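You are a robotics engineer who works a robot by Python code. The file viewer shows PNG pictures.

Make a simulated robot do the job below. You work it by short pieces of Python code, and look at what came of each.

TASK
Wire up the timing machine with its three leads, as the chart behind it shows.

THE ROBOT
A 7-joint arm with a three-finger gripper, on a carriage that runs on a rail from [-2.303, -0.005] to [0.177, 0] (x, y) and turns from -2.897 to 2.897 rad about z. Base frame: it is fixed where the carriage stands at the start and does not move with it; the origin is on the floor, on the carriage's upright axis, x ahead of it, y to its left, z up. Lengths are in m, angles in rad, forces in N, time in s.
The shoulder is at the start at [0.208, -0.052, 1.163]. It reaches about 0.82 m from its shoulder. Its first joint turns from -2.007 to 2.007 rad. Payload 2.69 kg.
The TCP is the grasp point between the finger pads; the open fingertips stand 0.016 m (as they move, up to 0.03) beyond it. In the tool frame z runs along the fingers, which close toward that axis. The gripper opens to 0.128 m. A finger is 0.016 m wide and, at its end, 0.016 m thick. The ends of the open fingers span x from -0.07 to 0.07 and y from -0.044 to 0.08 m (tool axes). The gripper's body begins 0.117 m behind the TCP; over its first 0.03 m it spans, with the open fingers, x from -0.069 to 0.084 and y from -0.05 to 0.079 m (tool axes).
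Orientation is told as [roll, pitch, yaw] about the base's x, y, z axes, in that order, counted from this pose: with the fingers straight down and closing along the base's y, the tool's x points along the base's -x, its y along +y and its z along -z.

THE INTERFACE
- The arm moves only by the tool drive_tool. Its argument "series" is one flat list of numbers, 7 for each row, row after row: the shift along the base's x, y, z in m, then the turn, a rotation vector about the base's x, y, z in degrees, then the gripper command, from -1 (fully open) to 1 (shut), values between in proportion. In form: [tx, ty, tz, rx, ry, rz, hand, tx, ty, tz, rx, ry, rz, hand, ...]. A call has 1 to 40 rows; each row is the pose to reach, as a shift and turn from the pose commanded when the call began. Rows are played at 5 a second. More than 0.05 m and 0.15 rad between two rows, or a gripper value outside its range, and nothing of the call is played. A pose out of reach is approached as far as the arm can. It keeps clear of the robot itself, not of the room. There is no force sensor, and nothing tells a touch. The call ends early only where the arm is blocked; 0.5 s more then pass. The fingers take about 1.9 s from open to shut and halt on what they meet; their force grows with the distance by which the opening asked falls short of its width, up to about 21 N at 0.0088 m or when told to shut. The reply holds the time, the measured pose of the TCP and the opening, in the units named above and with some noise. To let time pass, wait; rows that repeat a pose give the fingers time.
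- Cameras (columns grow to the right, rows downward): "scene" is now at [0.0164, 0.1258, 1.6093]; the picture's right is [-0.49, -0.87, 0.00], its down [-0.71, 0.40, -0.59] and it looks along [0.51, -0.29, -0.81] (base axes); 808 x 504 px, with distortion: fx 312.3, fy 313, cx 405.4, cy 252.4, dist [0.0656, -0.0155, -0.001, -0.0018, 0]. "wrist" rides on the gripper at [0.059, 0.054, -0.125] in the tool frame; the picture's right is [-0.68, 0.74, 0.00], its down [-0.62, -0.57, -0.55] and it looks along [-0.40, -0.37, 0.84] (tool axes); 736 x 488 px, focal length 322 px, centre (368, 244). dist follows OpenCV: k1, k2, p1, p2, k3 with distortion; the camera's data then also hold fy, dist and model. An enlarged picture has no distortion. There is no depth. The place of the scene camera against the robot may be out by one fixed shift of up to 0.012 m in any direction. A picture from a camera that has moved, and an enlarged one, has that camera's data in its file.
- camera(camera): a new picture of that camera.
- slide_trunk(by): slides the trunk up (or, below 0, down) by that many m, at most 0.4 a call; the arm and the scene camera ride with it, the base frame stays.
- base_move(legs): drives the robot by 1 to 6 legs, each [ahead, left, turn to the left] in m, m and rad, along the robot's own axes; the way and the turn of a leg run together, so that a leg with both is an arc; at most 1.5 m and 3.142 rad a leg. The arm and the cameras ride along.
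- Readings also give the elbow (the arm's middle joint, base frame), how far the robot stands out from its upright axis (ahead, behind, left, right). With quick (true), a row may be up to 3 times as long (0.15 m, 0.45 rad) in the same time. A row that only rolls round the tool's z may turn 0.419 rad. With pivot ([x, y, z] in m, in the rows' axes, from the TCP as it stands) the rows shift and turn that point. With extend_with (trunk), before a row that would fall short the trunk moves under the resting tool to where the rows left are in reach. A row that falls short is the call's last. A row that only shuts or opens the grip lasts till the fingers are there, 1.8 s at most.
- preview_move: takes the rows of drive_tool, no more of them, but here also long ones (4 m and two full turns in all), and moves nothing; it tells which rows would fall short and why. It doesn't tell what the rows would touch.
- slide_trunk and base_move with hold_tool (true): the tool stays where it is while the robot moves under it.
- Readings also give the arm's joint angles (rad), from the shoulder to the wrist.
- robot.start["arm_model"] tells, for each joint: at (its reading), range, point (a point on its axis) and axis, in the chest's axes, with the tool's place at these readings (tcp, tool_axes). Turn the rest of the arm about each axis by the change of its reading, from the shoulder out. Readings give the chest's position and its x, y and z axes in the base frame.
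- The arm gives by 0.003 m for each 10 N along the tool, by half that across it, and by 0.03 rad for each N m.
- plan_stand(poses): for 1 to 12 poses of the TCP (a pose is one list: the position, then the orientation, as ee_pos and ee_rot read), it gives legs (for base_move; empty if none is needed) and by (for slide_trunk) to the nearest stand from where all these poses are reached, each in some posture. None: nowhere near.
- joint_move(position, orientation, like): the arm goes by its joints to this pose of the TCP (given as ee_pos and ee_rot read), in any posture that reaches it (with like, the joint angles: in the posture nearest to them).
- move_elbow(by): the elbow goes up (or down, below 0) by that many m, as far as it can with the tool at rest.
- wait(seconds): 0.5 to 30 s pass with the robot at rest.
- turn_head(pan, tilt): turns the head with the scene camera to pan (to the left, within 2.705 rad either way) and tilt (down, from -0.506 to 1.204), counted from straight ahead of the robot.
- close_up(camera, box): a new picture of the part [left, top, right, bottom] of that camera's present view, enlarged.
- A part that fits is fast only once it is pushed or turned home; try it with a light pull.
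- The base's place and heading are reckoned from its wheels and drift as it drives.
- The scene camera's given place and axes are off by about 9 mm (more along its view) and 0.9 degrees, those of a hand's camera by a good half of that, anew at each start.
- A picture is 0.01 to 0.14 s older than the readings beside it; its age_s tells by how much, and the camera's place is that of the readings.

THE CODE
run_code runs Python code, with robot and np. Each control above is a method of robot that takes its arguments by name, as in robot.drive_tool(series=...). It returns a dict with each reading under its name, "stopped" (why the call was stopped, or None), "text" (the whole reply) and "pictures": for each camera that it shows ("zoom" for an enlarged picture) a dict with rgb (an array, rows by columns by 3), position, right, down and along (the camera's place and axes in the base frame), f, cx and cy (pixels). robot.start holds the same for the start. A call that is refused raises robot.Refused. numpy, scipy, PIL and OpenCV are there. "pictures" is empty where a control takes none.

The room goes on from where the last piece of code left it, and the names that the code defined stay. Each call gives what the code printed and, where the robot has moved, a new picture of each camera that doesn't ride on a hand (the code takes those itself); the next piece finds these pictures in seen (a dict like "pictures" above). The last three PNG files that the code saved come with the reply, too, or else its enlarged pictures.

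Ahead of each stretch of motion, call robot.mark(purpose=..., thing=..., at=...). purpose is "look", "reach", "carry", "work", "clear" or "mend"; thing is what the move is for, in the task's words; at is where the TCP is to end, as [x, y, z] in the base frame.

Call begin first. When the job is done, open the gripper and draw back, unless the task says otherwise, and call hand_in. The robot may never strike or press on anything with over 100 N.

Request:
begin()

```text
The code runs in /workdir/runs/start0.
time: 0.0
ee_pos: [0.2902, -0.3135, 1.1911]
ee_rot: [0.0, 0.002, -0.001]
opening: 0.1281
joint angles: [0.339, 0.93, 0.012, 1.7, -0.525, 1.716, -1.792]
elbow: [0.2206, -0.0897, 1.4714]
trunk travel left (down, up): [-0.8, 0.19]
robot x, y, heading: [0.0002, -0.0004, 0.002]
stands out: [0.387, 2.514, 0.233, 0.365]
chest position: [-0.0004, 0.0008, 1.1827]
chest axes: [[1.0, 0.0, 0.0], [0.0, 1.0, 0.0], [0.0, 0.0, 1.0]]
head pan, tilt: [-0.511, 0.942]
at 0 s; pictures: scene
```

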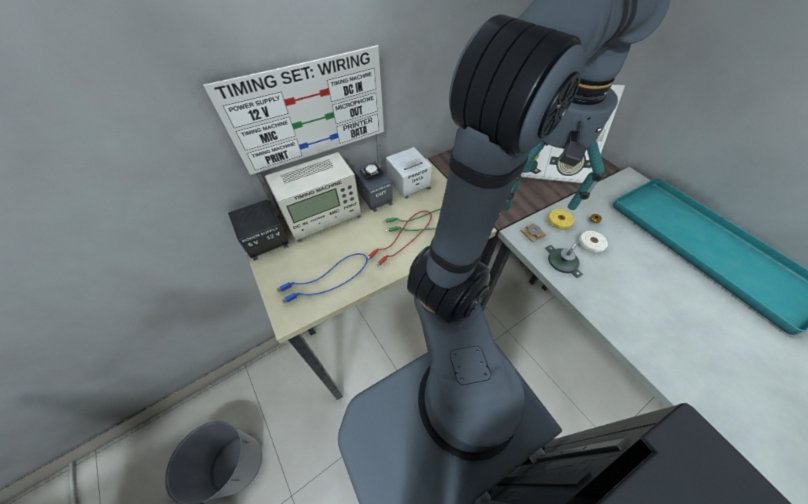

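```python
import json
from PIL import Image
s=robot.start
for k,v in s.items():
    if k!='pictures': print(k, v)
for k,p in s['pictures'].items(): print(k,{a:b for a,b in p.items() if a!='rgb'})
def save(p,name): Image.fromarray(p['rgb']).save(name)
r=robot.close_up(camera='scene',box=[195,35,395,185]); save(r['pictures']['zoom'],'a.png')
r2=robot.close_up(camera='scene',box=[215,135,445,275]); save(r2['pictures']['zoom'],'b.png')
r3=robot.close_up(camera='scene',box=[255,185,455,325]); save(r3['pictures']['zoom'],'c.png')
print(r3['text']); print({a:b for a,b in r3['pictures']['zoom'].items() if a!='rgb'}, r3['pictures']['zoom']['rgb'].shape)
```

```text
stopped None
text time: 0.0
ee_pos: [0.2902, -0.3135, 1.1911]
ee_rot: [0.0, 0.002, -0.001]
opening: 0.1281
joint angles: [0.339, 0.93, 0.012, 1.7, -0.525, 1.716, -1.792]
elbow: [0.2206, -0.0897, 1.4714]
trunk travel left (down, up): [-0.8, 0.19]
robot x, y, heading: [0.0002, -0.0004, 0.002]
stands out: [0.387, 2.514, 0.233, 0.365]
chest position: [-0.0004, 0.0008, 1.1827]
chest axes: [[1.0, 0.0, 0.0], [0.0, 1.0, 0.0], [0.0, 0.0, 1.0]]
head pan, tilt: [-0.511, 0.942]
time 0.0
ee_pos [0.2902, -0.3135, 1.1911]
ee_rot [0.0, 0.002, -0.001]
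opening 0.1281
joint angles [0.339, 0.93, 0.012, 1.7, -0.525, 1.716, -1.792]
elbow [0.2206, -0.0897, 1.4714]
trunk travel left (down, up) [-0.8, 0.19]
robot x, y, heading [0.0002, -0.0004, 0.002]
stands out [0.387, 2.514, 0.233, 0.365]
chest position [-0.0004, 0.0008, 1.1827]
chest axes [[1.0, 0.0, 0.0], [0.0, 1.0, 0.0], [0.0, 0.0, 1.0]]
head pan, tilt [-0.511, 0.942]
arm_model {'at': [0.33772, 0.93061, 0.01292, 1.69978, -0.52465, 1.71618, -1.79298], 'range': [[-1.95477, 1.95477], [-2.35619, 2.35619], [-0.31416, 2.70526], [0.03491, 2.56563], [-2.86234, 2.86234], [-2.86234, 2.86234], [-3.00197, 3.00197]], 'point': [[0.06, 0.0, -0.1], [0.2081, -0.052, -0.02], [0.2081, -0.052, 0.0], [0.2197, -0.0891, 0.2867], [0.2432, -0.1643, 0.3109], [0.2899, -0.3141, 0.2885], [0.2899, -0.3141, 0.2185]], 'axis': [[0.0, 0.0, -1.0], [0.0, 0.0, -1.0], [0.9546, 0.2978, 0.0], [0.9546, 0.2978, 0.0], [0.2948, -0.945, -0.1415], [0.8447, -0.1909, -0.5001], [0.0, -0.0001, -1.0]], 'slides': [False, False, False, False, False, False, False], 'tcp': [0.2899, -0.3141, 0.0085], 'tool_axes': [[-1.0, 0.0, 0.0], [0.0, 1.0, -0.0001], [0.0, -0.0001, -1.0]]}
scene {'position': array([0.0164, 0.1258, 1.6093]), 'right': array([-0.4894, -0.8721,  0.    ]), 'down': array([-0.7059,  0.3962, -0.5871]), 'along': array([ 0.512 , -0.2873, -0.8095]), 'f': 312.3, 'cx': 405.4, 'cy': 252.4, 'fy': 313.0, 'dist': array([ 0.0656, -0.0155, -0.001 , -0.0018,  0.    ]), 'model': 'radial', 'age_s': 0.096}
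wrist {'position': array([ 0.2316, -0.2592,  1.3159]), 'right': array([6.765e-01, 7.364e-01, 3.000e-04]), 'down': array([ 0.6156, -0.5657,  0.5487]), 'along': array([ 0.4042, -0.371 , -0.8361]), 'f': 321.7, 'cx': 368.0, 'cy': 244.0, 'age_s': 0.073}
3.64 times; it has an f, cx and cy of its own
{'position': array([0.0164, 0.1258, 1.6093]), 'right': array([-0.4894, -0.8721,  0.    ]), 'down': array([-0.7059,  0.3962, -0.5871]), 'along': array([ 0.512 , -0.2873, -0.8095]), 'f': 1137.5, 'cx': 583.1, 'cy': 243.8, 'age_s': 0.096} (507, 808, 3)
at 0 s; pictures: a.png, b.png, c.png
```

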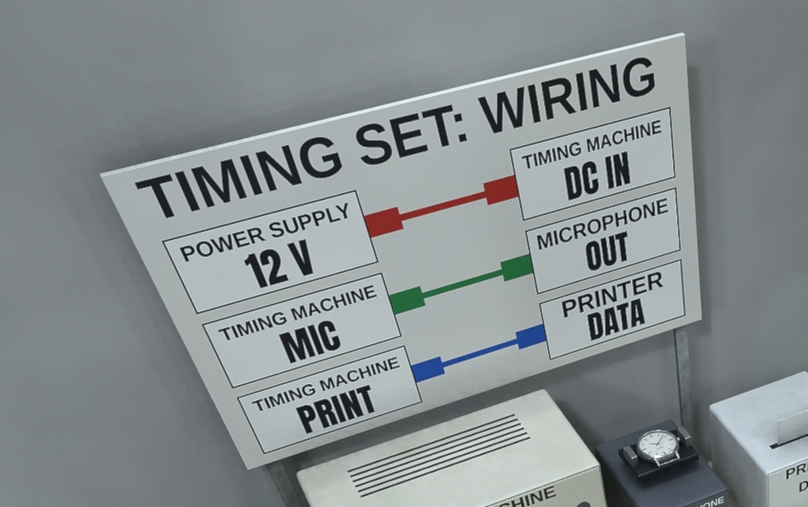

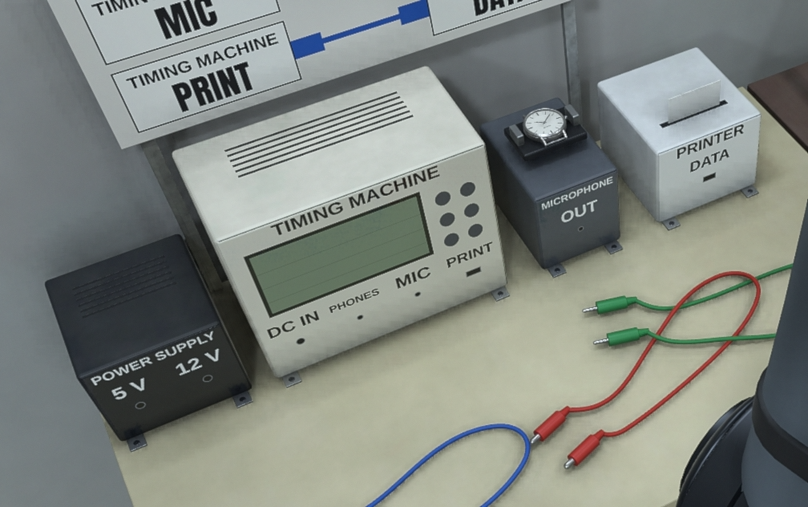

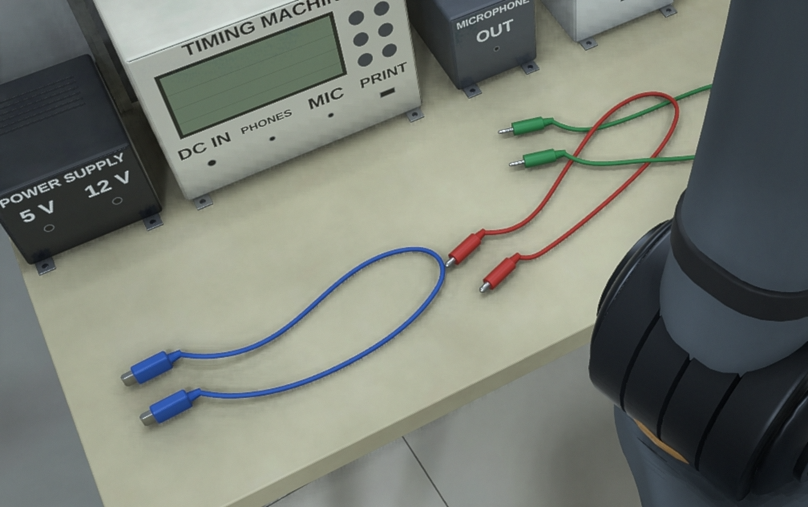

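```python
save(s['pictures']['wrist'],'a.png')
r2=robot.close_up(camera='scene',box=[360,195,440,275]); save(r2['pictures']['zoom'],'b.png')
r3=robot.close_up(camera='scene',box=[260,265,330,315]); save(r3['pictures']['zoom'],'c.png')
```

```text
at 0 s; pictures: a.png, b.png, c.png
```

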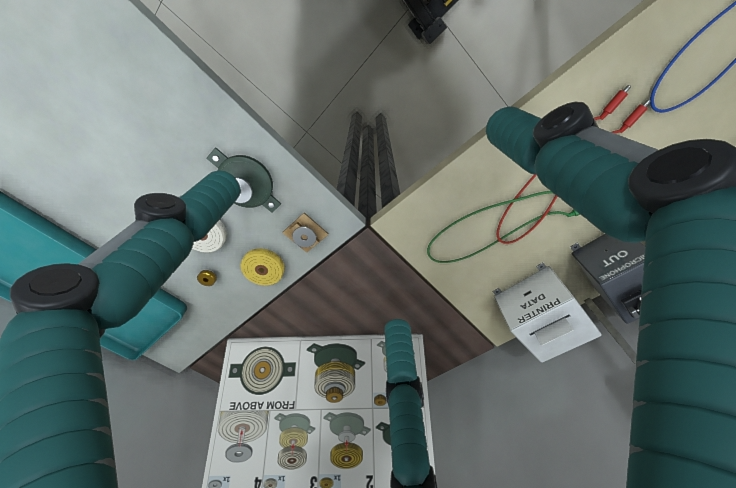

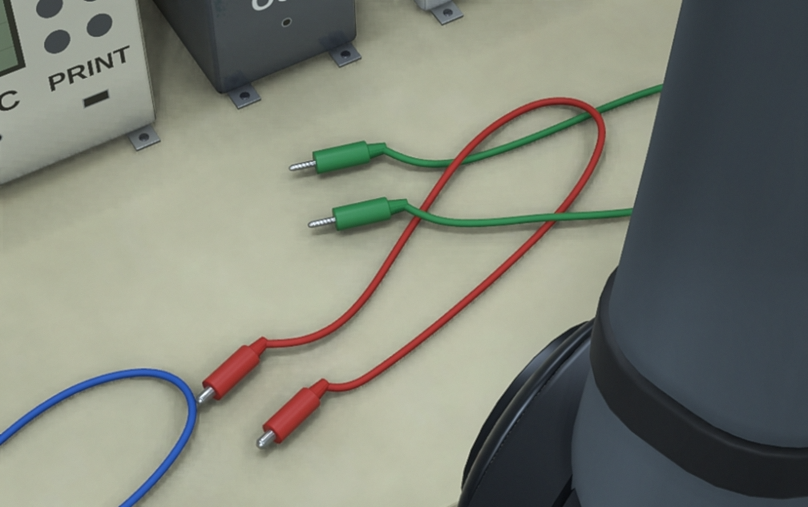

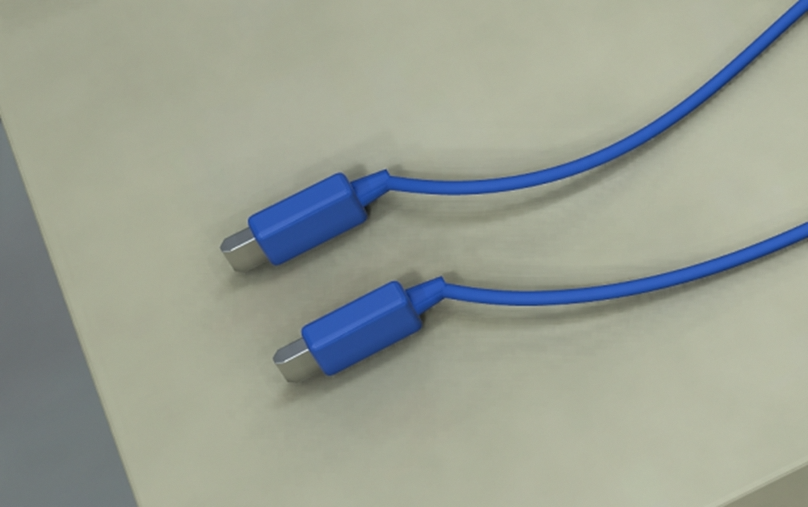

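```python
import cv2
from scipy.spatial.transform import Rotation as Rot
np.set_printoptions(precision=4,suppress=True,linewidth=150)
def ray(p,u,v):
    fy=p.get('fy',p['f'])
    if 'dist' in p and p['dist'] is not None:
        K=np.array([[p['f'],0,p['cx']],[0,fy,p['cy']],[0,0,1.]])
        x,y=cv2.undistortPoints(np.array([[[u,v]]],float),K,np.array(p['dist'],float))[0,0]
    else: x,y=(u-p['cx'])/p['f'],(v-p['cy'])/fy
    d=np.array(p['right'])*x+np.array(p['down'])*y+np.array(p['along'])
    return np.array(p['position'],float),d/np.linalg.norm(d)
def onz(p,u,v,z):
    o,d=ray(p,u,v); return o+d*(z-o[2])/d[2]
def onplane(p,u,v,p0,n):
    o,d=ray(p,u,v); return o+d*np.dot(np.array(p0)-o,n)/np.dot(d,n)
def tri(obs):
    A=np.zeros((3,3));b=np.zeros(3);rs=[ray(*o) for o in obs]
    for o,d in rs:
        M=np.eye(3)-np.outer(d,d);A+=M;b+=M@o
    X=np.linalg.solve(A,b)
    return X,[round(float(np.linalg.norm(np.cross(X-o,d))),4) for o,d in rs]
def proj(p,X):
    q=np.array(X)-p['position'];x,y,z=q@p['right'],q@p['down'],q@p['along']
    x/=z;y/=z
    if 'dist' in p:
        k1,k2,p1,p2,k3=p['dist'];r2=x*x+y*y;f=1+k1*r2+k2*r2*r2+k3*r2**3
        x,y=x*f+2*p1*x*y+p2*(r2+2*x*x),y*f+p1*(r2+2*y*y)+2*p2*x*y
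    return np.array([p['cx']+p['f']*x,p['cy']+p.get('fy',p['f'])*y])
def zoom(cam,box,name=None):
    p=robot.close_up(camera=cam,box=[int(round(b)) for b in box])['pictures']['zoom']
    if name: save(p,name)
    return p
S_red=r2['pictures']['zoom']; S_blue=r3['pictures']['zoom']
W0a=zoom('wrist',[570,50,720,150],'a.png')
W0b=zoom('wrist',[480,220,680,370],'b.png')
S_pr=zoom('scene',[350,140,450,215],'c.png')
```

```text
at 0 s; pictures: a.png, b.png, c.png
```

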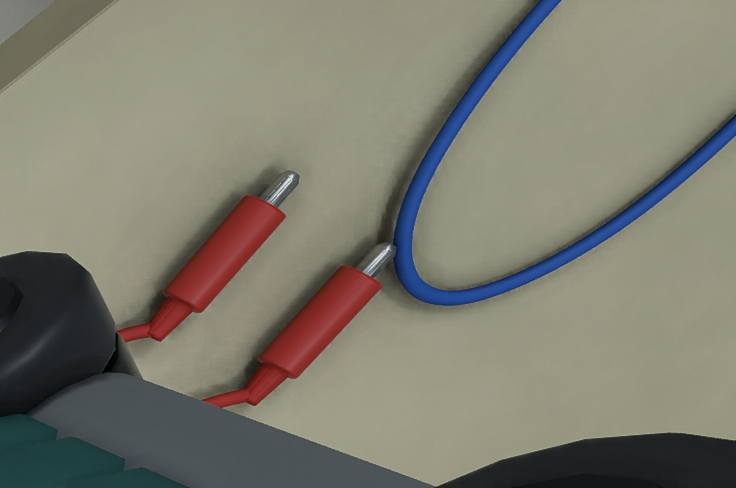

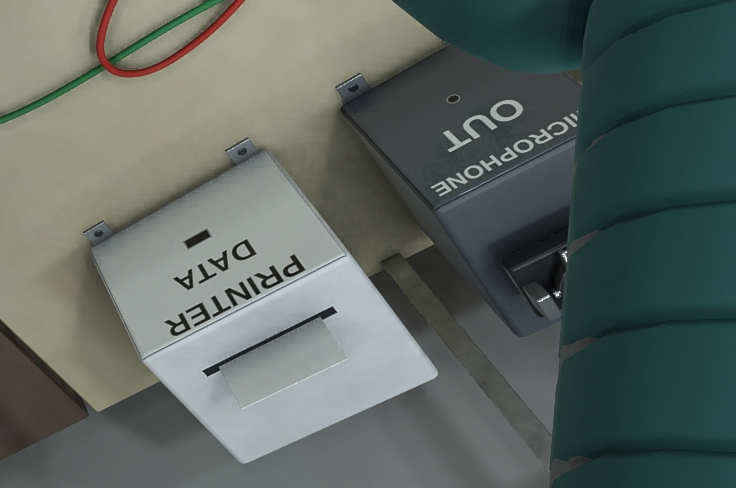

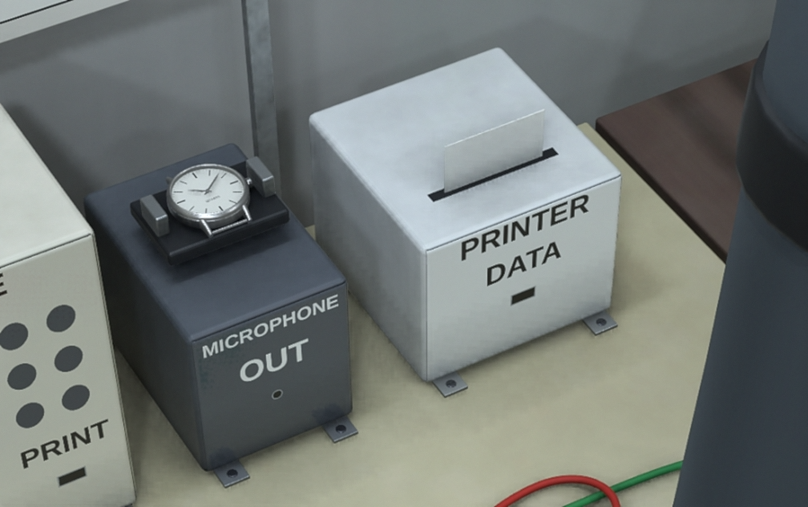

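```python
print('pr foot R',tri([(W0b,98,233),(S_pr,601,322)]))
print('pr foot L',tri([(W0b,241,152),(S_pr,450,384)]))
print('mic foot R',tri([(W0b,353,89),(S_pr,341,429)]))
print('DATA',tri([(W0b,197.5,239),(S_pr,523,296)]))
print('OUT',tri([(W0b,453,99),(S_pr,277,394.5)]))
print('red tip near',tri([(W0a,295,174),(S_red,260,445)]))
print('red tip far',tri([(W0a,392,245),(S_red,199,403)]))
print('red boot near',tri([(W0a,155,335),(S_red,326,385)]))
print('red boot far',tri([(W0a,252,398),(S_red,265,343)]))
print('pr top R',tri([(W0b,143,359),(S_pr,622,177)]))
print('pr top L',tri([(W0b,347,255),(S_pr,426,252)]))
S_tm=zoom('scene',[280,185,370,245],'a.png')
S_ps=zoom('scene',[225,210,305,270],'b.png')
S_b=zoom('scene',[270,275,310,308],'c.png')
```

```text
pr foot R (array([ 0.7091, -0.3584,  0.8429]), [0.0021, 0.0021])
pr foot L (array([ 0.7086, -0.2676,  0.8432]), [0.003, 0.003])
mic foot R (array([ 0.7059, -0.2035,  0.8459]), [0.0036, 0.0036])
DATA (array([ 0.7129, -0.3122,  0.8787]), [0.0028, 0.0028])
OUT (array([ 0.7111, -0.173 ,  0.8798]), [0.0036, 0.0036])
red tip near (array([ 0.4983, -0.049 ,  0.8549]), [0.0044, 0.0044])
red tip far (array([ 0.5344, -0.0352,  0.8538]), [0.0048, 0.0048])
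red boot near (array([ 0.5146, -0.0913,  0.8536]), [0.0047, 0.0047])
red boot far (array([ 0.5503, -0.0775,  0.8538]), [0.0047, 0.0047])
pr top R (array([ 0.7131, -0.3671,  0.9312]), [0.0029, 0.0029])
pr top L (array([ 0.7117, -0.2563,  0.9323]), [0.0034, 0.0034])
at 0 s; pictures: a.png, b.png, c.png
```

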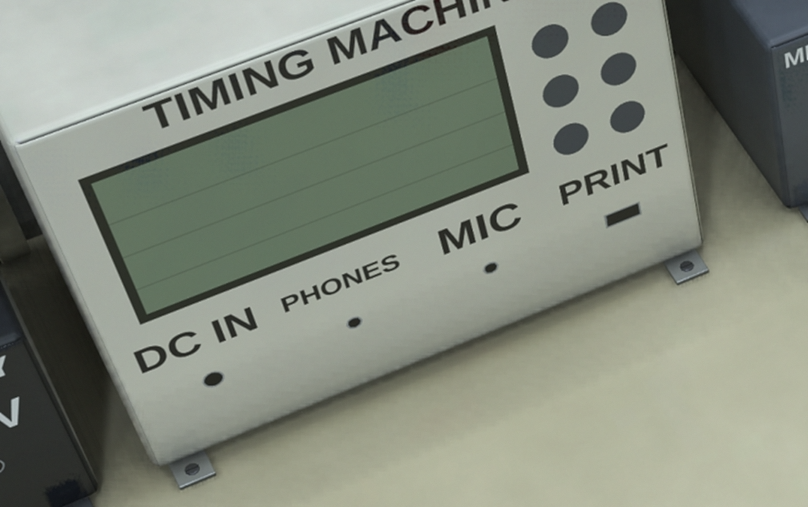

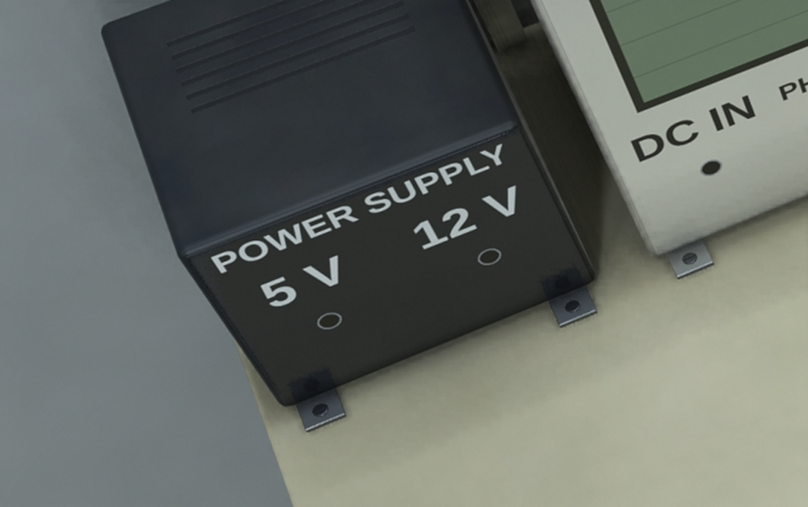

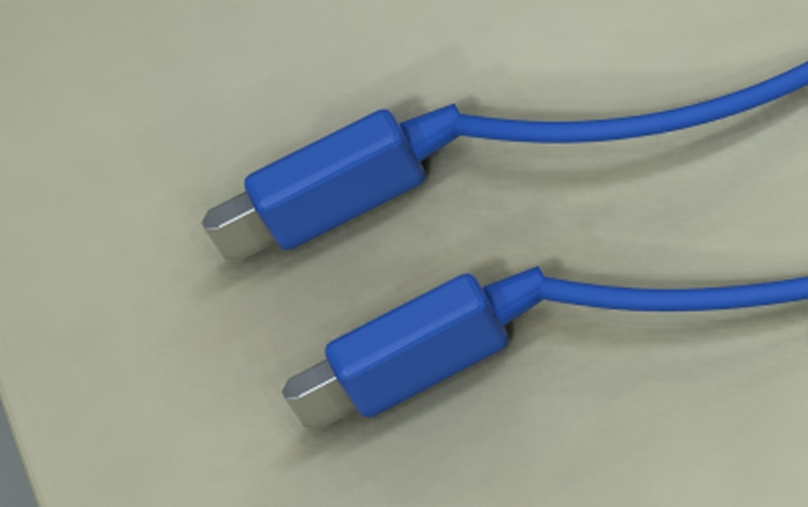

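```python
S_g=zoom('scene',[490,80,650,220],'a.png')
Wf1=zoom('wrist',[470,80,736,260],'b.png')
Wf2=zoom('wrist',[0,150,270,330],'c.png')
zt=0.845
for n,p,uv in [('b1 tip',S_b,(215,240)),('b1 front',S_b,(266,214)),('b1 rear',S_b,(408,145)),('b1 boot',S_b,(458,119)),('b2 tip',S_b,(296,408)),('b2 boot',S_b,(542,282)),
  ('g1 tip',S_red,(289,168)),('g1 front',S_red,(315,163)),('g1 rear',S_red,(368,152)),('g1 boot',S_red,(385,149)),('g2 tip',S_red,(308,225)),('g2 front',S_red,(335,219)),('g2 rear',S_red,(389,208)),('g2 boot',S_red,(406,204))]:
    print(n,onz(p,*uv,0.853))
for n,p,uv in [('tm footL',S_tm,(193,469)),('tm footR',S_tm,(686,266)),('ps footL',S_ps,(320,410)),('ps footR',S_ps,(572,306)),('mic footL',S_pr,(232,473)),('mic footR',S_pr,(341,429)),('pr L',S_pr,(450,384)),('pr R',S_pr,(601,322))]:
    print(n,onz(p,*uv,0.846))
for n,p,uv in [('DC',S_tm,(213,379)),('PH',S_tm,(354,322)),('MIC',S_tm,(490,268)),('PRINT',S_tm,(623,215)),('12V',S_ps,(489,257)),('5V',S_ps,(329,321)),('OUT',S_pr,(277,394.5)),('DATA',S_pr,(523,296)),('tm top',S_tm,(18,143)),('ps top',S_ps,(517,128))]:
    print(n,onplane(p,*uv,[0.711,0,0],[1,0,0]))
S0=s['pictures']['scene'];W0=s['pictures']['wrist']
for uv in [(278,342),(410,275),(249,260),(428,158),(497,232)]: print(uv,onz(S0,*uv,0.845))
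```

```text
b1 tip [0.5527 0.223  0.853 ]
b1 front [0.5534 0.2136 0.853 ]
b1 rear [0.5548 0.1872 0.853 ]
b1 boot [0.5557 0.1777 0.853 ]
b2 tip [0.5131 0.2201 0.853 ]
b2 boot [0.5161 0.175  0.853 ]
g1 tip [ 0.6381 -0.1366  0.853 ]
g1 front [ 0.6347 -0.1496  0.853 ]
g1 rear [ 0.6281 -0.1766  0.853 ]
g1 boot [ 0.6257 -0.1851  0.853 ]
g2 tip [ 0.6    -0.1279  0.853 ]
g2 front [ 0.5969 -0.1413  0.853 ]
g2 rear [ 0.59   -0.1681  0.853 ]
g2 boot [ 0.5882 -0.1767  0.853 ]
tm footL [0.6967 0.1155 0.846 ]
tm footR [ 0.6999 -0.0829  0.846 ]
ps footL [0.6948 0.2496 0.846 ]
ps footR [0.6963 0.1595 0.846 ]
mic footL [ 0.7006 -0.1415  0.846 ]
mic footR [ 0.7011 -0.2018  0.846 ]
pr L [ 0.7021 -0.2646  0.846 ]
pr R [ 0.7035 -0.3551  0.846 ]
DC [0.711  0.0963 0.871 ]
PH [0.711  0.0423 0.872 ]
MIC [ 0.711  -0.0113  0.8726]
PRINT [ 0.711  -0.0654  0.8733]
12V [0.711  0.1776 0.8694]
5V [0.711  0.2339 0.8686]
OUT [ 0.711  -0.1733  0.8748]
DATA [ 0.711  -0.3115  0.8768]
tm top [0.711  0.1243 1.004 ]
ps top [0.711 0.15  0.923]
(278, 342) [0.4155 0.2624 0.845 ]
(410, 275) [ 0.4236 -0.1178  0.845 ]
(249, 260) [0.6992 0.2663 0.845 ]
(428, 158) [ 0.8465 -0.4397  0.845 ]
(497, 232) [ 0.4273 -0.4366  0.845 ]
at 0 s; pictures: a.png, b.png, c.png
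```

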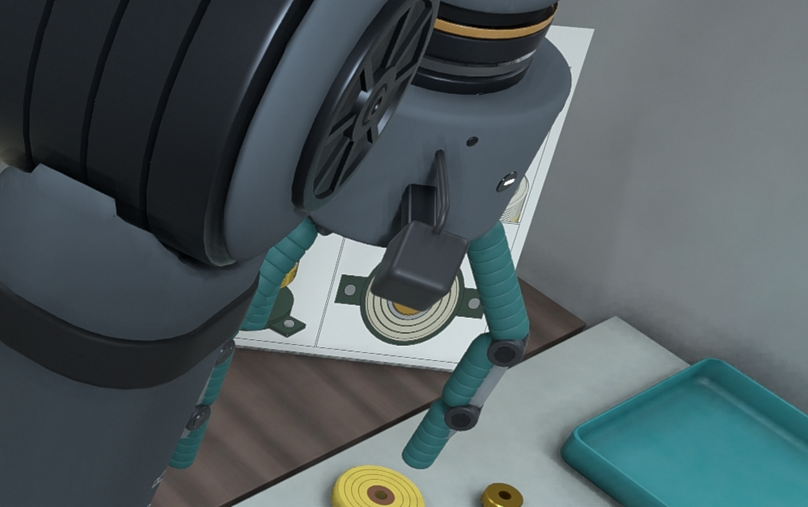

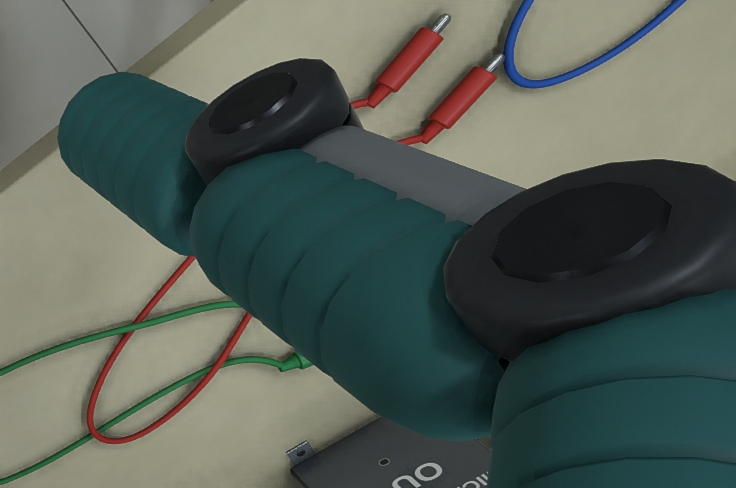

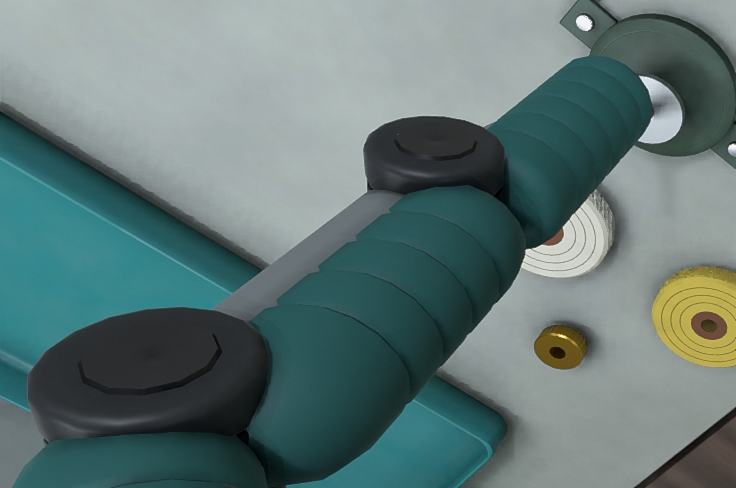

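```python
R0=np.array([[-1,0,0],[0,1,0],[0,0,-1.]])
def Rtool(rpy): return Rot.from_euler('xyz',rpy).as_matrix()@R0
def rpy_of(R): return Rot.from_matrix(R@R0.T).as_euler('xyz')
def intool(p,pos,R):
    q=dict(p); q['position']=R.T@(np.array(p['position'])-pos)
    for k in ('right','down','along'): q[k]=R.T@np.array(p[k])
    return q
P0=np.array(s['ee_pos']);Rs=Rtool(s['ee_rot'])
w=intool(W0,P0,Rs); print(w['position'],w['right'],w['down'],w['along'])
w1=intool(Wf1,P0,Rs);w2=intool(Wf2,P0,Rs);sg=intool(S_g,P0,Rs)
def fin(p,uv,ang,off):
    r=np.array([np.cos(ang),np.sin(ang),0]);t=np.array([-r[1],r[0],0])
    t=t*np.sign(t@p['position'])
    X=onplane(p,*uv,t*off,t);return round(X@r,4),round(X[2],4)
a1,a2,a3=np.radians([90,-30,210])
for off in (0.008,0.010):
    print(off,'f1',fin(w1,(252,101),a1,off),fin(w1,(580,228),a1,off),'f2',fin(w2,(436,140),a2,off),fin(w2,(150,357),a2,off), 'scene f2',fin(sg,(461,418),a2,off),fin(sg,(505,353),a2,off))
print('tip',fin(w1,(100,115),a1,0),fin(w2,(612,95),a2,0),fin(w,(398,330),a3,0),fin(sg,(418,455),a2,0),'base',fin(sg,(485,232),a2,0))
print('f3',fin(w,(402,390),a3,0))
print(fin(w,(497,118),a1,0))
```

```text
[ 0.0589  0.0542 -0.1247] [-0.6758  0.7371 -0.0017] [-0.6151 -0.5651 -0.5499] [-0.4062 -0.3706  0.8353]
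0.008 f1 (np.float64(0.0802), np.float64(-0.0295)) (np.float64(0.0813), np.float64(-0.0701)) f2 (np.float64(0.0776), np.float64(-0.0232)) (np.float64(0.0789), np.float64(-0.0666)) scene f2 (np.float64(0.0795), np.float64(-0.0252)) (np.float64(0.0808), np.float64(-0.0661))
0.01 f1 (np.float64(0.0791), np.float64(-0.0332)) (np.float64(0.0802), np.float64(-0.0723)) f2 (np.float64(0.076), np.float64(-0.0262)) (np.float64(0.0773), np.float64(-0.0683)) scene f2 (np.float64(0.0792), np.float64(-0.0267)) (np.float64(0.0806), np.float64(-0.0675))
tip (np.float64(0.0735), np.float64(0.0106)) (np.float64(0.0689), np.float64(0.0154)) (np.float64(0.102), np.float64(0.0352)) (np.float64(0.0722), np.float64(0.011)) base (np.float64(0.0489), np.float64(-0.1134))
f3 (np.float64(0.0896), np.float64(-0.0191))
(np.float64(0.074), np.float64(0.0171))
at 0 s; pictures: none, as the robot has not moved
```

```python
Wf3=zoom('wrist',[340,305,460,425],'a.png')
St=zoom('scene',[545,170,615,220],'b.png')
Sc=zoom('scene',[490,60,690,200],'c.png')
def Rlean(psi,th):
    psi,th=np.radians([psi,th])
    z=np.array([np.sin(th)*np.cos(psi),np.sin(th)*np.sin(psi),-np.cos(th)])
    y=np.array([np.cos(th)*np.cos(psi),np.cos(th)*np.sin(psi),np.sin(th)])
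    return np.c_[np.cross(y,z),y,z]
def row(P,R,g,Pc,Rc): return list(np.array(P)-Pc)+list(np.degrees(Rot.from_matrix(R@Rc.T).as_rotvec()))+[g]
seq=[([0.545,-0.065,0.93],111),([0.545,-0.065,0.862],111),([0.545,-0.065,0.91],111),([0.66,0.096,0.89],0),([0.69,0.096,0.89],0),([0.62,0.096,0.95],0),([0.51,-0.08,0.93],111),([0.51,-0.08,0.862],111),([0.51,-0.08,0.92],111),([0.66,0.178,0.89],0),([0.69,0.178,0.89],0),([0.62,0.178,0.95],0),([0.63,-0.17,0.93],76),([0.63,-0.17,0.862],76)]
ser=[]
for P,psi in seq[:9]: ser+=row(P,Rlean(psi,58),0.5,P0,Rs)
r=robot.preview_move(series=[float(x) for x in ser]); print(r['text'])
r=robot.camera(camera='wrist'); print(r.keys(), r['text'])
print(onz(W0,229,339,0.87),onz(W0,421,336,0.87),onz(S0,588,183,0.87),onz(S0,523,178,0.87))
```

```text
every row is in reach
dict_keys(['stopped', 'text', 'taken', 'pictures']) taken
[ 0.4258 -0.8255  0.87  ] [ 0.6858 -0.5294  0.87  ] [ 0.433  -0.8206  0.87  ] [ 0.5617 -0.6507  0.87  ]
at 0 s; pictures: scene, a.png, b.png, c.png
```

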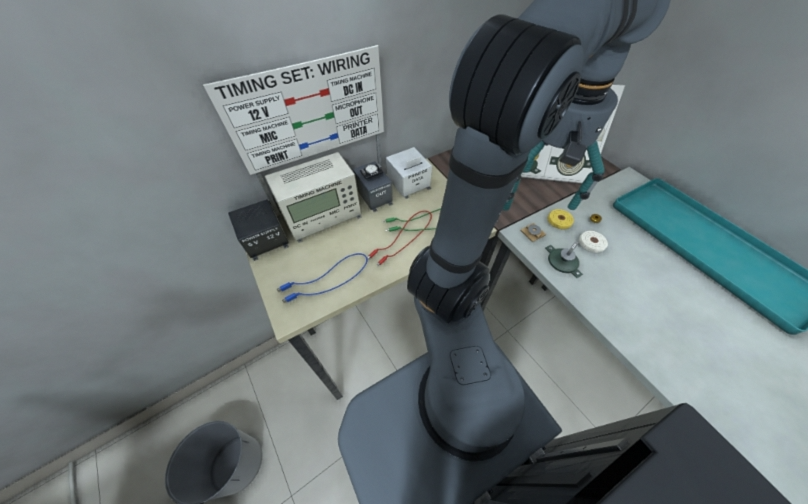

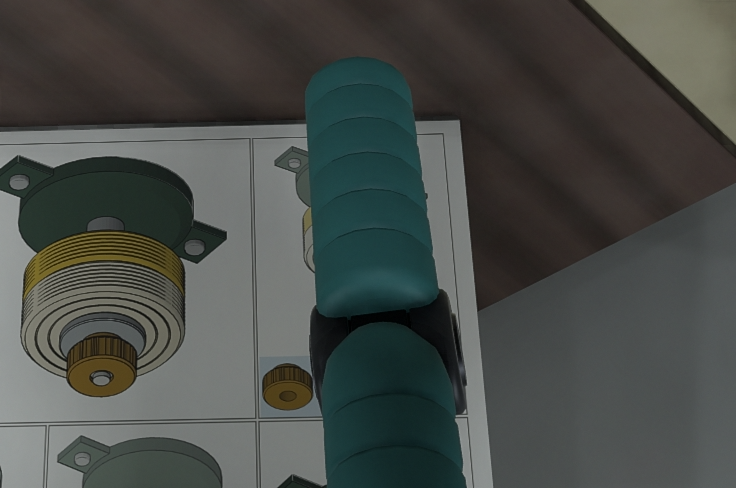

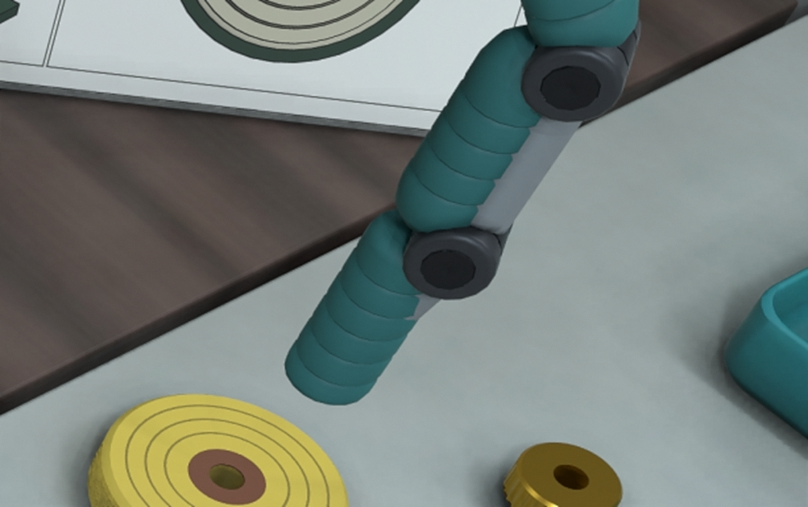

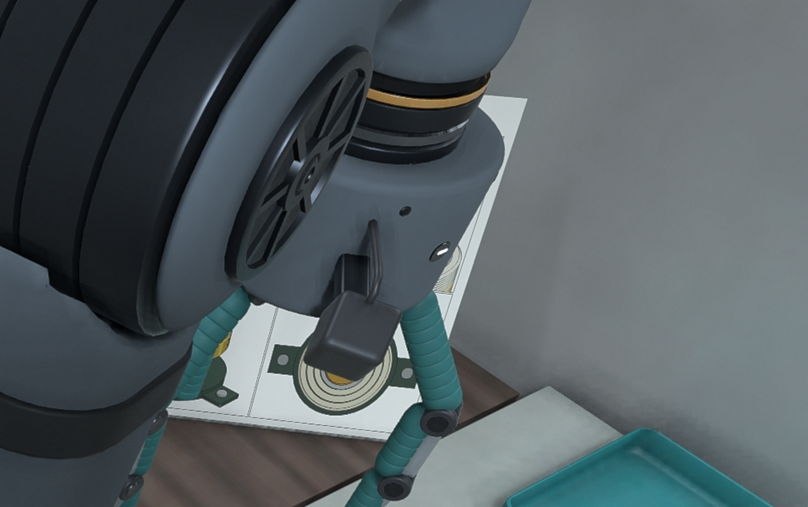

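```python
from scipy.spatial.transform import Slerp
from scipy.interpolate import PchipInterpolator
class St_: pass
C=St_(); C.P=P0.copy(); C.R=Rs.copy(); C.g=-1.0; C.last=s
LOG=[]
def meas(r=None):
    r=r or C.last
    return np.array(r['ee_pos']),Rtool(r['ee_rot'])
def plan(wps,v=0.035,w=0.11,nmin=2):
    # wps: list of (P,R,g); smooth path through them
    Ps=[C.P]+[np.array(a[0],float) for a in wps];Rl=[C.R]+[a[1] for a in wps];gs=[C.g]+[a[2] for a in wps]
    d=[max(np.linalg.norm(Ps[i+1]-Ps[i])/v,Rot.from_matrix(Rl[i+1]@Rl[i].T).magnitude()/w,0.3) for i in range(len(wps))]
    t=np.r_[0,np.cumsum(d)]
    fp=PchipInterpolator(t,np.array(Ps)) if len(wps)>1 else (lambda u:Ps[0]+(Ps[1]-Ps[0])*u/t[-1])
    sl=Slerp(t,Rot.from_matrix(np.array(Rl)))
    n=max(nmin,int(np.ceil(t[-1]*1.15)))
    while True:
        u=np.linspace(0,1,n+1)[1:]; u=np.clip(0.55*u+0.45*(3*u*u-2*u**3),0,1)*t[-1]
        out=[(fp(x),sl(x).as_matrix(),float(np.interp(x,t,gs))) for x in u]
        al=[(C.P,C.R,C.g)]+out
        if all(np.linalg.norm(al[i+1][0]-al[i][0])<0.048 and Rot.from_matrix(al[i+1][1]@al[i][1].T).magnitude()<0.145 for i in range(n)): return out
        n+=1
def series(rows): return [float(x) for P,R,g in rows for x in row(P,R,g,C.P,C.R)]
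def play(rows,quiet=False):
    r=robot.drive_tool(series=series(rows)); C.last=r
    C.P,C.R,C.g=np.array(rows[-1][0]),rows[-1][1],rows[-1][2]
    Pm,Rm=meas(r)
    print('t',r['time'],'stopped',r['stopped'],'pos',Pm,'err mm',(Pm-C.P)*1e3,'rot err deg',np.degrees(Rot.from_matrix(Rm@C.R.T).as_rotvec()).round(2),'open',r['opening'])
    if not quiet: print('  q',r['joint angles'],'elbow',r['elbow'],'chest',r['chest position'])
    if r['stopped']: print(r['text'])
    return r
def go(wps,**k): return play(plan(wps,**k))
def pv(wps,**k):
    rows=plan(wps,**k); print(len(rows),robot.preview_move(series=series(rows))['text']); return rows
def wpic(name=None):
    p=robot.camera(camera='wrist')['pictures']['wrist']
    if name: save(p,name)
    return p
TH=58
Rr=Rlean(111,TH)
H1=np.array([0.552,-0.085,0.925])
rows=pv([([0.45,-0.19,1.06],Rlean(104,36),0.1),(H1,Rr,0.5)])
robot.mark(purpose='reach',thing='red lead, first plug',at=[0.545,-0.064,0.858])
r=play(rows)
W1=wpic('a.png'); M1=meas(); print(r['text'])
```

```text
15 every row is in reach
t 3.6 stopped None pos [ 0.55   -0.0848  0.9233] err mm [-2.   0.2 -1.7] rot err deg [ 0.12  0.11 -0.09] open 0.0319
  q [0.387, 0.136, 1.445, 0.778, -0.211, 2.222, -1.822] elbow [0.4551, -0.2046, 1.1856] chest [-0.0005, 0.0005, 1.1827]
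time: 3.6
ee_pos: [0.55, -0.0848, 0.9233]
ee_rot: [1.015, 0.001, 0.365]
opening: 0.0319
joint angles: [0.387, 0.136, 1.445, 0.778, -0.211, 2.222, -1.822]
elbow: [0.4551, -0.2046, 1.1856]
joints allow a turn about the tool's z of: [5.236, -1.222]
trunk travel left (down, up): [-0.8, 0.19]
robot x, y, heading: [0.0002, -0.0004, 0.002]
stands out: [0.687, 2.514, 0.233, 0.369]
chest position: [-0.0005, 0.0005, 1.1827]
chest axes: [[1.0, 0.0, 0.0001], [0.0, 1.0, 0.0003], [-0.0001, -0.0003, 1.0]]
head pan, tilt: [-0.511, 0.942]
at 4 s; pictures: scene, a.png
```

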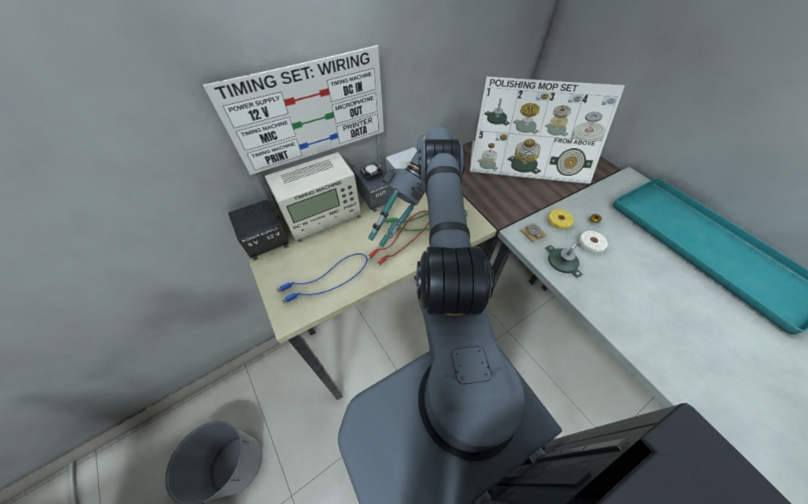

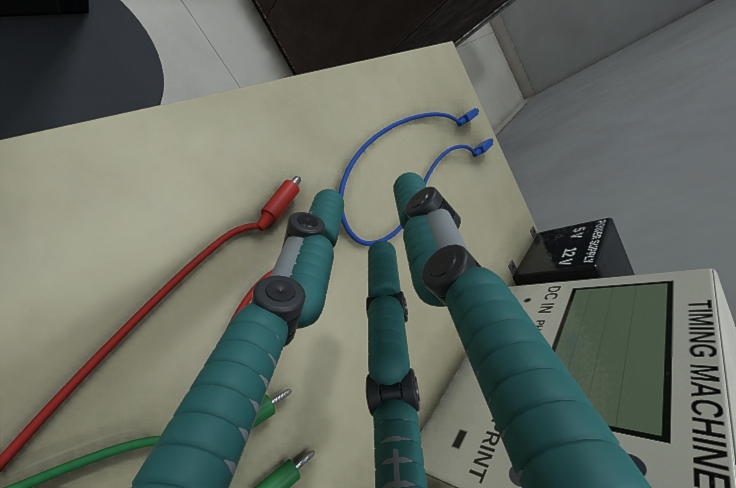

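```python
S1a=zoom('scene',[355,200,425,270],'a.png')
W1a=zoom('wrist',[250,160,490,330],'b.png')
W1b=zoom('wrist',[440,95,520,170],'c.png')
```

```text
at 4 s; pictures: a.png, b.png, c.png
```

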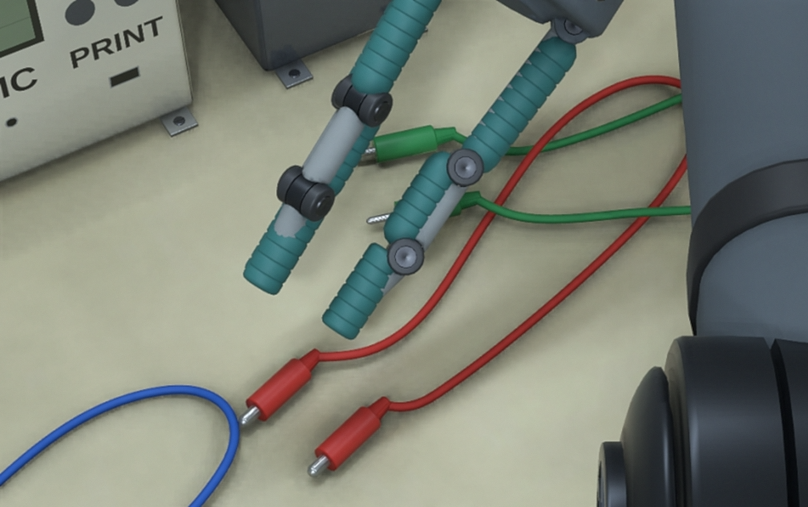

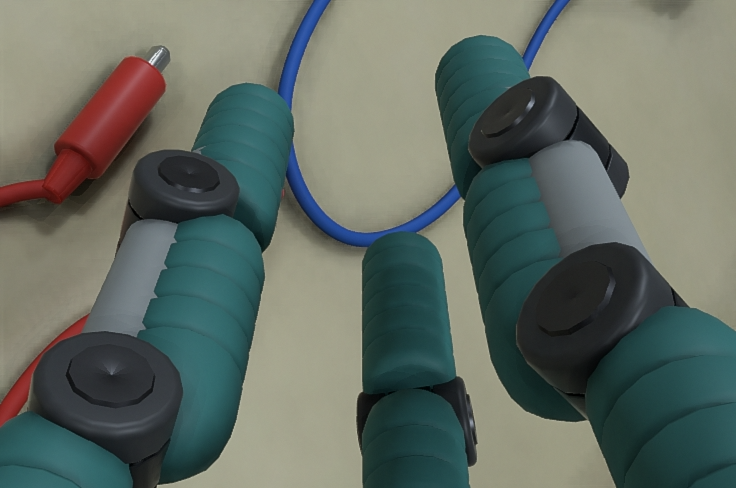

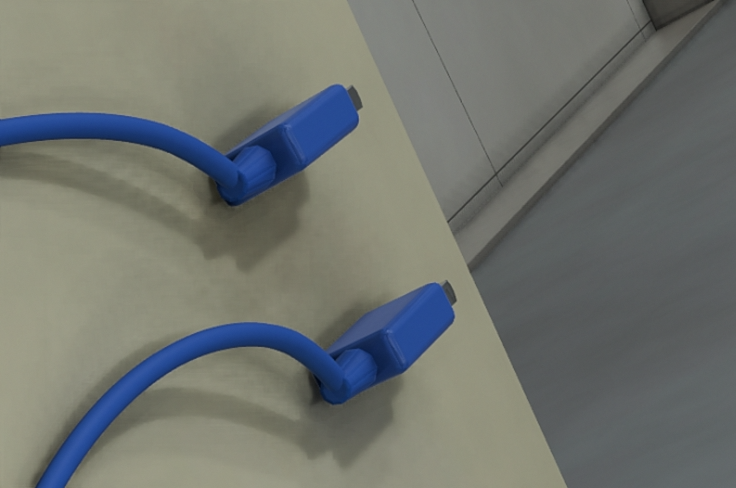

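```python
W1c=zoom('wrist',[480,225,610,315],'a.png')
W1d=zoom('wrist',[235,165,325,240],'b.png')
W1e=zoom('wrist',[240,380,480,488],'c.png')
```

```text
at 4 s; pictures: a.png, b.png, c.png
```

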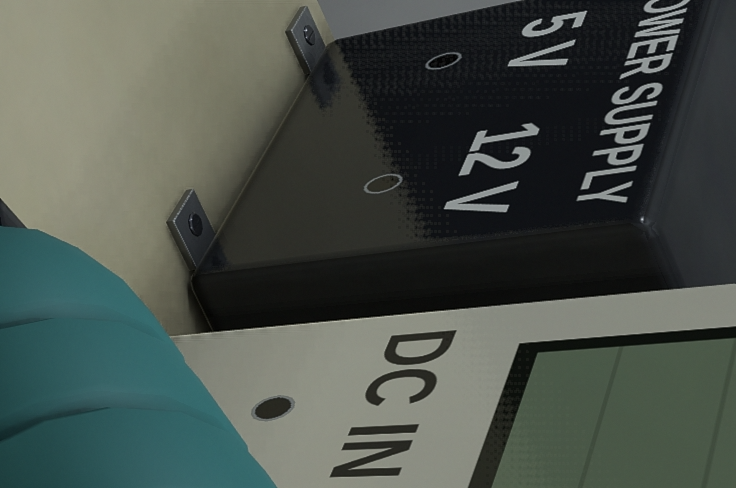

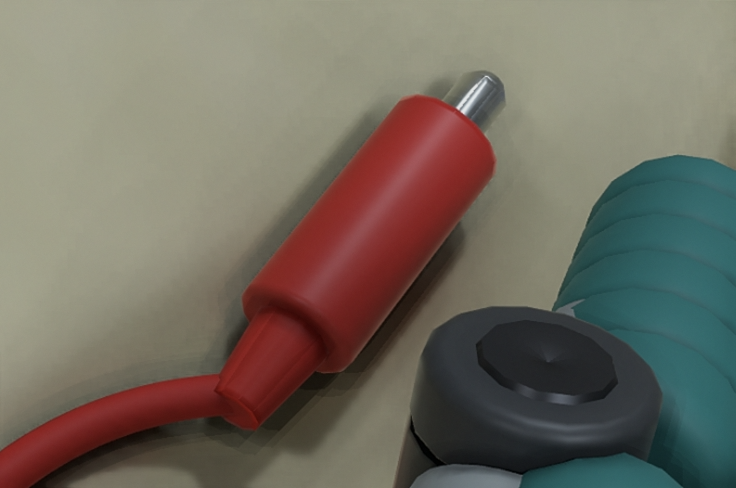

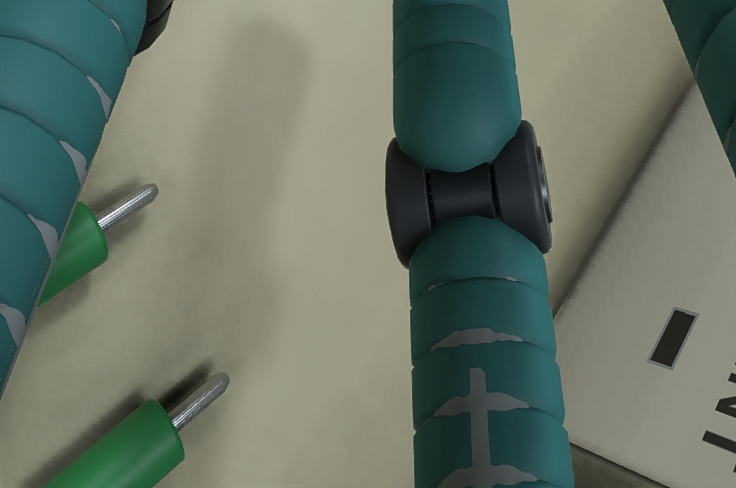

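```python
from scipy.optimize import least_squares
for p,M in ((W0,(P0,Rs)),(W1,M1),(W1a,M1),(W1c,M1)):
    w=intool(p,*M); print(w['position'],w['right'],w['down'],w['along'])
print(S1a['position'],S1a['right'],S1a['along'])
# nominal mount
cp=np.array([0.059,0.0541,-0.1248]); az=np.arctan2(cp[1],cp[0]); el=np.arcsin(0.549)
cr=np.array([-np.sin(az),np.cos(az),0]); ca=np.array([-np.cos(az)*np.sin(el),-np.sin(az)*np.sin(el),np.cos(el)]); cd=np.cross(ca,cr)
RCT=np.c_[cr,cd,ca]; print(RCT.T)
def camR(p):
    U,_,Vt=np.linalg.svd(np.c_[p['right'],p['down'],p['along']]); return U@Vt
def toolpose(p):
    R=camR(p)@RCT.T; return np.array(p['position'])-R@cp,R
print(toolpose(W0)[0],toolpose(W1)[0],toolpose(W1c)[0],M1[0])
def iswrist(p): return p['position'][2]<1.45
def corr(p,x):
    q=dict(p);R=camR(p)
    if iswrist(p):
        P,Rt=toolpose(p); q['position']=P+Rt@(cp+x[0:3]); R=Rt@Rot.from_rotvec(x[3:6]).as_matrix()@RCT
    else:
        q['position']=p['position']+x[6:9]; R=Rot.from_rotvec(x[9:12]).as_matrix()@R
    q['right'],q['down'],q['along']=R.T; return q
OBS={'prR':[(W0b,98,233),(S_pr,601,322)],'prL':[(W0b,241,152),(S_pr,450,384)],'micR':[(W0b,353,89),(S_pr,341,429)],
'DATA':[(W0b,197.5,239),(S_pr,523,296)],'OUT':[(W0b,453,99),(S_pr,277,394.5)],
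'r2tip':[(W0a,295,174),(S_red,260,445),(W1d,489,82)],'r2boot':[(W0a,155,335),(S_red,326,385),(W1d,237,405)],
'r1tip':[(W0a,392,245),(S_red,199,403)],'r1boot':[(W0a,252,398),(S_red,265,343)],
'DC':[(W1c,273,408),(S_tm,213,379)],'12V':[(W1c,383,183.5),(S_ps,489,257)],'5V':[(W1c,443,60.5),(S_ps,329,321)],
'psR':[(W1c,196,224),(S_ps,572,306)],'psL':[(W1c,310,35),(S_ps,320,410)],'PRINT':[(W1e,673,338),(S_tm,623,215)],
'g1tip':[(W1e,225,377),(S_red,289,168)],'g2tip':[(W1e,154,188),(S_red,308,225)]}
T0=toolpose(W0);T1=toolpose(W1)
# finger obs: (state,knuckle,finger angle,pic,u,v,toolpose)
FOB=[('o',2,a1,Wf1,252,101,T0),('o',1,a1,Wf1,580,228,T0),('o',2,a2,Wf2,436,140,T0),('o',1,a2,Wf2,150,355,T0),('o',2,a2,St,448,268,T0),('o',1,a2,St,570,88,T0),
('h',2,a2,W1d,548,360,T1),('h',2,a2,S1a,405,257,T1),('h',1,a2,W1a,111,372,T1),('h',1,a2,S1a,465,167,T1),('h',2,a1,W1a,510,112,T1),('h',2,a1,S1a,318,203,T1),('h',1,a1,W1a,573,295,T1),('h',1,a1,S1a,380,109,T1)]
def bundle(verbose=True):
    names=list(OBS);fk=sorted(set((f[0],f[1]) for f in FOB))
    x0=np.r_[np.zeros(12),[0.01,0.01],np.array([[0.05,-0.04]]*len(fk)).ravel(),np.array([tri(OBS[n])[0] for n in names]).ravel()]
    o1=14;o2=14+2*len(fk)
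    def e(p,X,u,v,x):
        o,d=ray(corr(p,x),u,v);dist=np.linalg.norm(X-o)
        return np.cross(X-o,d)/(0.00015+0.0006*dist)
    def res(x,lab=False):
        out=[x[0:3]/0.004,x[3:6]/0.007,x[6:9]/0.008,x[9:12]/0.012];L=[]
        for st,k,a,p,u,v,T in FOB:
            i=fk.index((st,k));r_,z_=x[o1+2*i:o1+2*i+2]
            rr=np.array([np.cos(a),np.sin(a),0]);t=np.array([-rr[1],rr[0],0]);t*=np.sign(t@cp)
            X=T[0]+T[1]@(rr*r_+t*x[11+k]+[0,0,z_]);out.append(e(p,X,u,v,x));L.append((st,k,round(float(np.linalg.norm(out[-1])),1)))
        for i,n in enumerate(names):
            for p,u,v in OBS[n]: out.append(e(p,x[o2+3*i:o2+3*i+3],u,v,x));L.append((n,round(float(np.linalg.norm(out[-1])),1)))
        return L if lab else np.concatenate(out)
    so=least_squares(res,x0,x_scale=0.001,loss='soft_l1');x=so.x
    sd=np.sqrt(np.diag(np.linalg.inv(so.jac.T@so.jac)))
    PT={n:x[o2+3*i:o2+3*i+3] for i,n in enumerate(names)}
    if verbose:
        print('wrist',x[:3]*1e3,np.degrees(x[3:6]),'sd',sd[:3]*1e3,'\nscene',x[6:9]*1e3,np.degrees(x[9:12]),'caps',x[12:14]);print(fk,x[o1:o2]);print(res(x,True))
        for i,n in enumerate(names): print(n,PT[n],(sd[o2+3*i:o2+3*i+3]*1e3).round(1))
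    return x[:12],PT
X12,PT=bundle()
```

```text
[ 0.0589  0.0542 -0.1247] [-0.6758  0.7371 -0.0017] [-0.6151 -0.5651 -0.5499] [-0.4062 -0.3706  0.8353]
[ 0.0579  0.0527 -0.1273] [-0.6754  0.7374 -0.0012] [-0.6159 -0.5651 -0.5489] [-0.4055 -0.37    0.8359]
[ 0.0579  0.0527 -0.1273] [-0.6754  0.7374 -0.0012] [-0.6159 -0.5651 -0.5489] [-0.4055 -0.37    0.8359]
[ 0.0579  0.0527 -0.1273] [-0.6754  0.7374 -0.0012] [-0.6159 -0.5651 -0.5489] [-0.4055 -0.37    0.8359]
[0.0162 0.1254 1.6094] [-0.4894 -0.872  -0.0003] [ 0.5121 -0.2871 -0.8095]
[[-0.6758  0.7371  0.    ]
 [-0.616  -0.5649 -0.549 ]
 [-0.4046 -0.371   0.8358]]
[ 0.2905 -0.3133  1.1911] [ 0.5521 -0.0869  0.9236] [ 0.5521 -0.0869  0.9236] [ 0.55   -0.0848  0.9233]
wrist [ 1.1417 -1.6117  3.4771] [ 0.2988  0.1784 -0.1895] sd [2.6723 1.5889 1.9953] 
scene [2.9504 2.9096 2.8726] [ 0.3079 -0.0669 -0.4668] caps [0.0079 0.0076]
[('h', 1), ('h', 2), ('o', 1), ('o', 2)] [ 0.0315 -0.0505  0.0305 -0.0081  0.0803 -0.0645  0.0792 -0.0218]
[('o', 2, 0.6), ('o', 1, 0.3), ('o', 2, 0.5), ('o', 1, 0.1), ('o', 2, 0.8), ('o', 1, 0.9), ('h', 2, 0.4), ('h', 2, 0.3), ('h', 1, 0.1), ('h', 1, 0.4), ('h', 2, 0.4), ('h', 2, 1.6), ('h', 1, 0.0), ('h', 1, 0.6), ('prR', 0.2), ('prR', 0.3), ('prL', 0.1), ('prL', 0.2), ('micR', 0.0), ('micR', 0.1), ('DATA', 0.2), ('DATA', 0.2), ('OUT', 0.1), ('OUT', 0.2), ('r2tip', 0.5), ('r2tip', 0.5), ('r2tip', 0.2), ('r2boot', 0.3), ('r2boot', 0.8), ('r2boot', 0.1), ('r1tip', 0.1), ('r1tip', 0.1), ('r1boot', 0.3), ('r1boot', 0.5), ('DC', 0.1), ('DC', 0.2), ('12V', 0.1), ('12V', 0.1), ('5V', 0.1), ('5V', 0.2), ('psR', 0.1), ('psR', 0.1), ('psL', 0.1), ('psL', 0.2), ('PRINT', 0.3), ('PRINT', 1.3), ('g1tip', 0.1), ('g1tip', 0.3), ('g2tip', 0.2), ('g2tip', 0.8)]
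prR [ 0.7166 -0.363   0.8319] [7.2 3.3 6.1]
prL [ 0.7159 -0.2707  0.8327] [6.  2.5 4.8]
micR [ 0.7132 -0.2057  0.8357] [5.4 2.2 4.1]
DATA [ 0.7202 -0.316   0.8689] [6.4 2.7 4.8]
OUT [ 0.7182 -0.1746  0.8705] [5.1 2.1 3.5]
r2tip [ 0.5036 -0.0484  0.8441] [2.7 1.9 1.6]
r2boot [ 0.52   -0.0914  0.8432] [2.8 1.9 1.8]
r1tip [ 0.5398 -0.0346  0.8437] [3.1 1.9 2.3]
r1boot [ 0.5561 -0.0775  0.8436] [3.3 1.9 2.5]
DC [0.7155 0.0974 0.8738] [3.3 2.2 1.5]
12V [0.7153 0.1788 0.8734] [3.2 2.4 1.5]
5V [0.7153 0.235  0.8732] [3.2 2.5 1.5]
psR [0.7094 0.1614 0.8397] [3.2 2.5 1.7]
psL [0.7093 0.2528 0.8393] [3.1 2.7 1.7]
PRINT [ 0.7167 -0.0651  0.8737] [3.8 2.  2. ]
g1tip [ 0.6511 -0.1396  0.841 ] [3.8 1.9 2.9]
g2tip [ 0.6117 -0.1304  0.8414] [3.4 1.9 2.7]
at 4 s; pictures: none, as the robot has not moved
```

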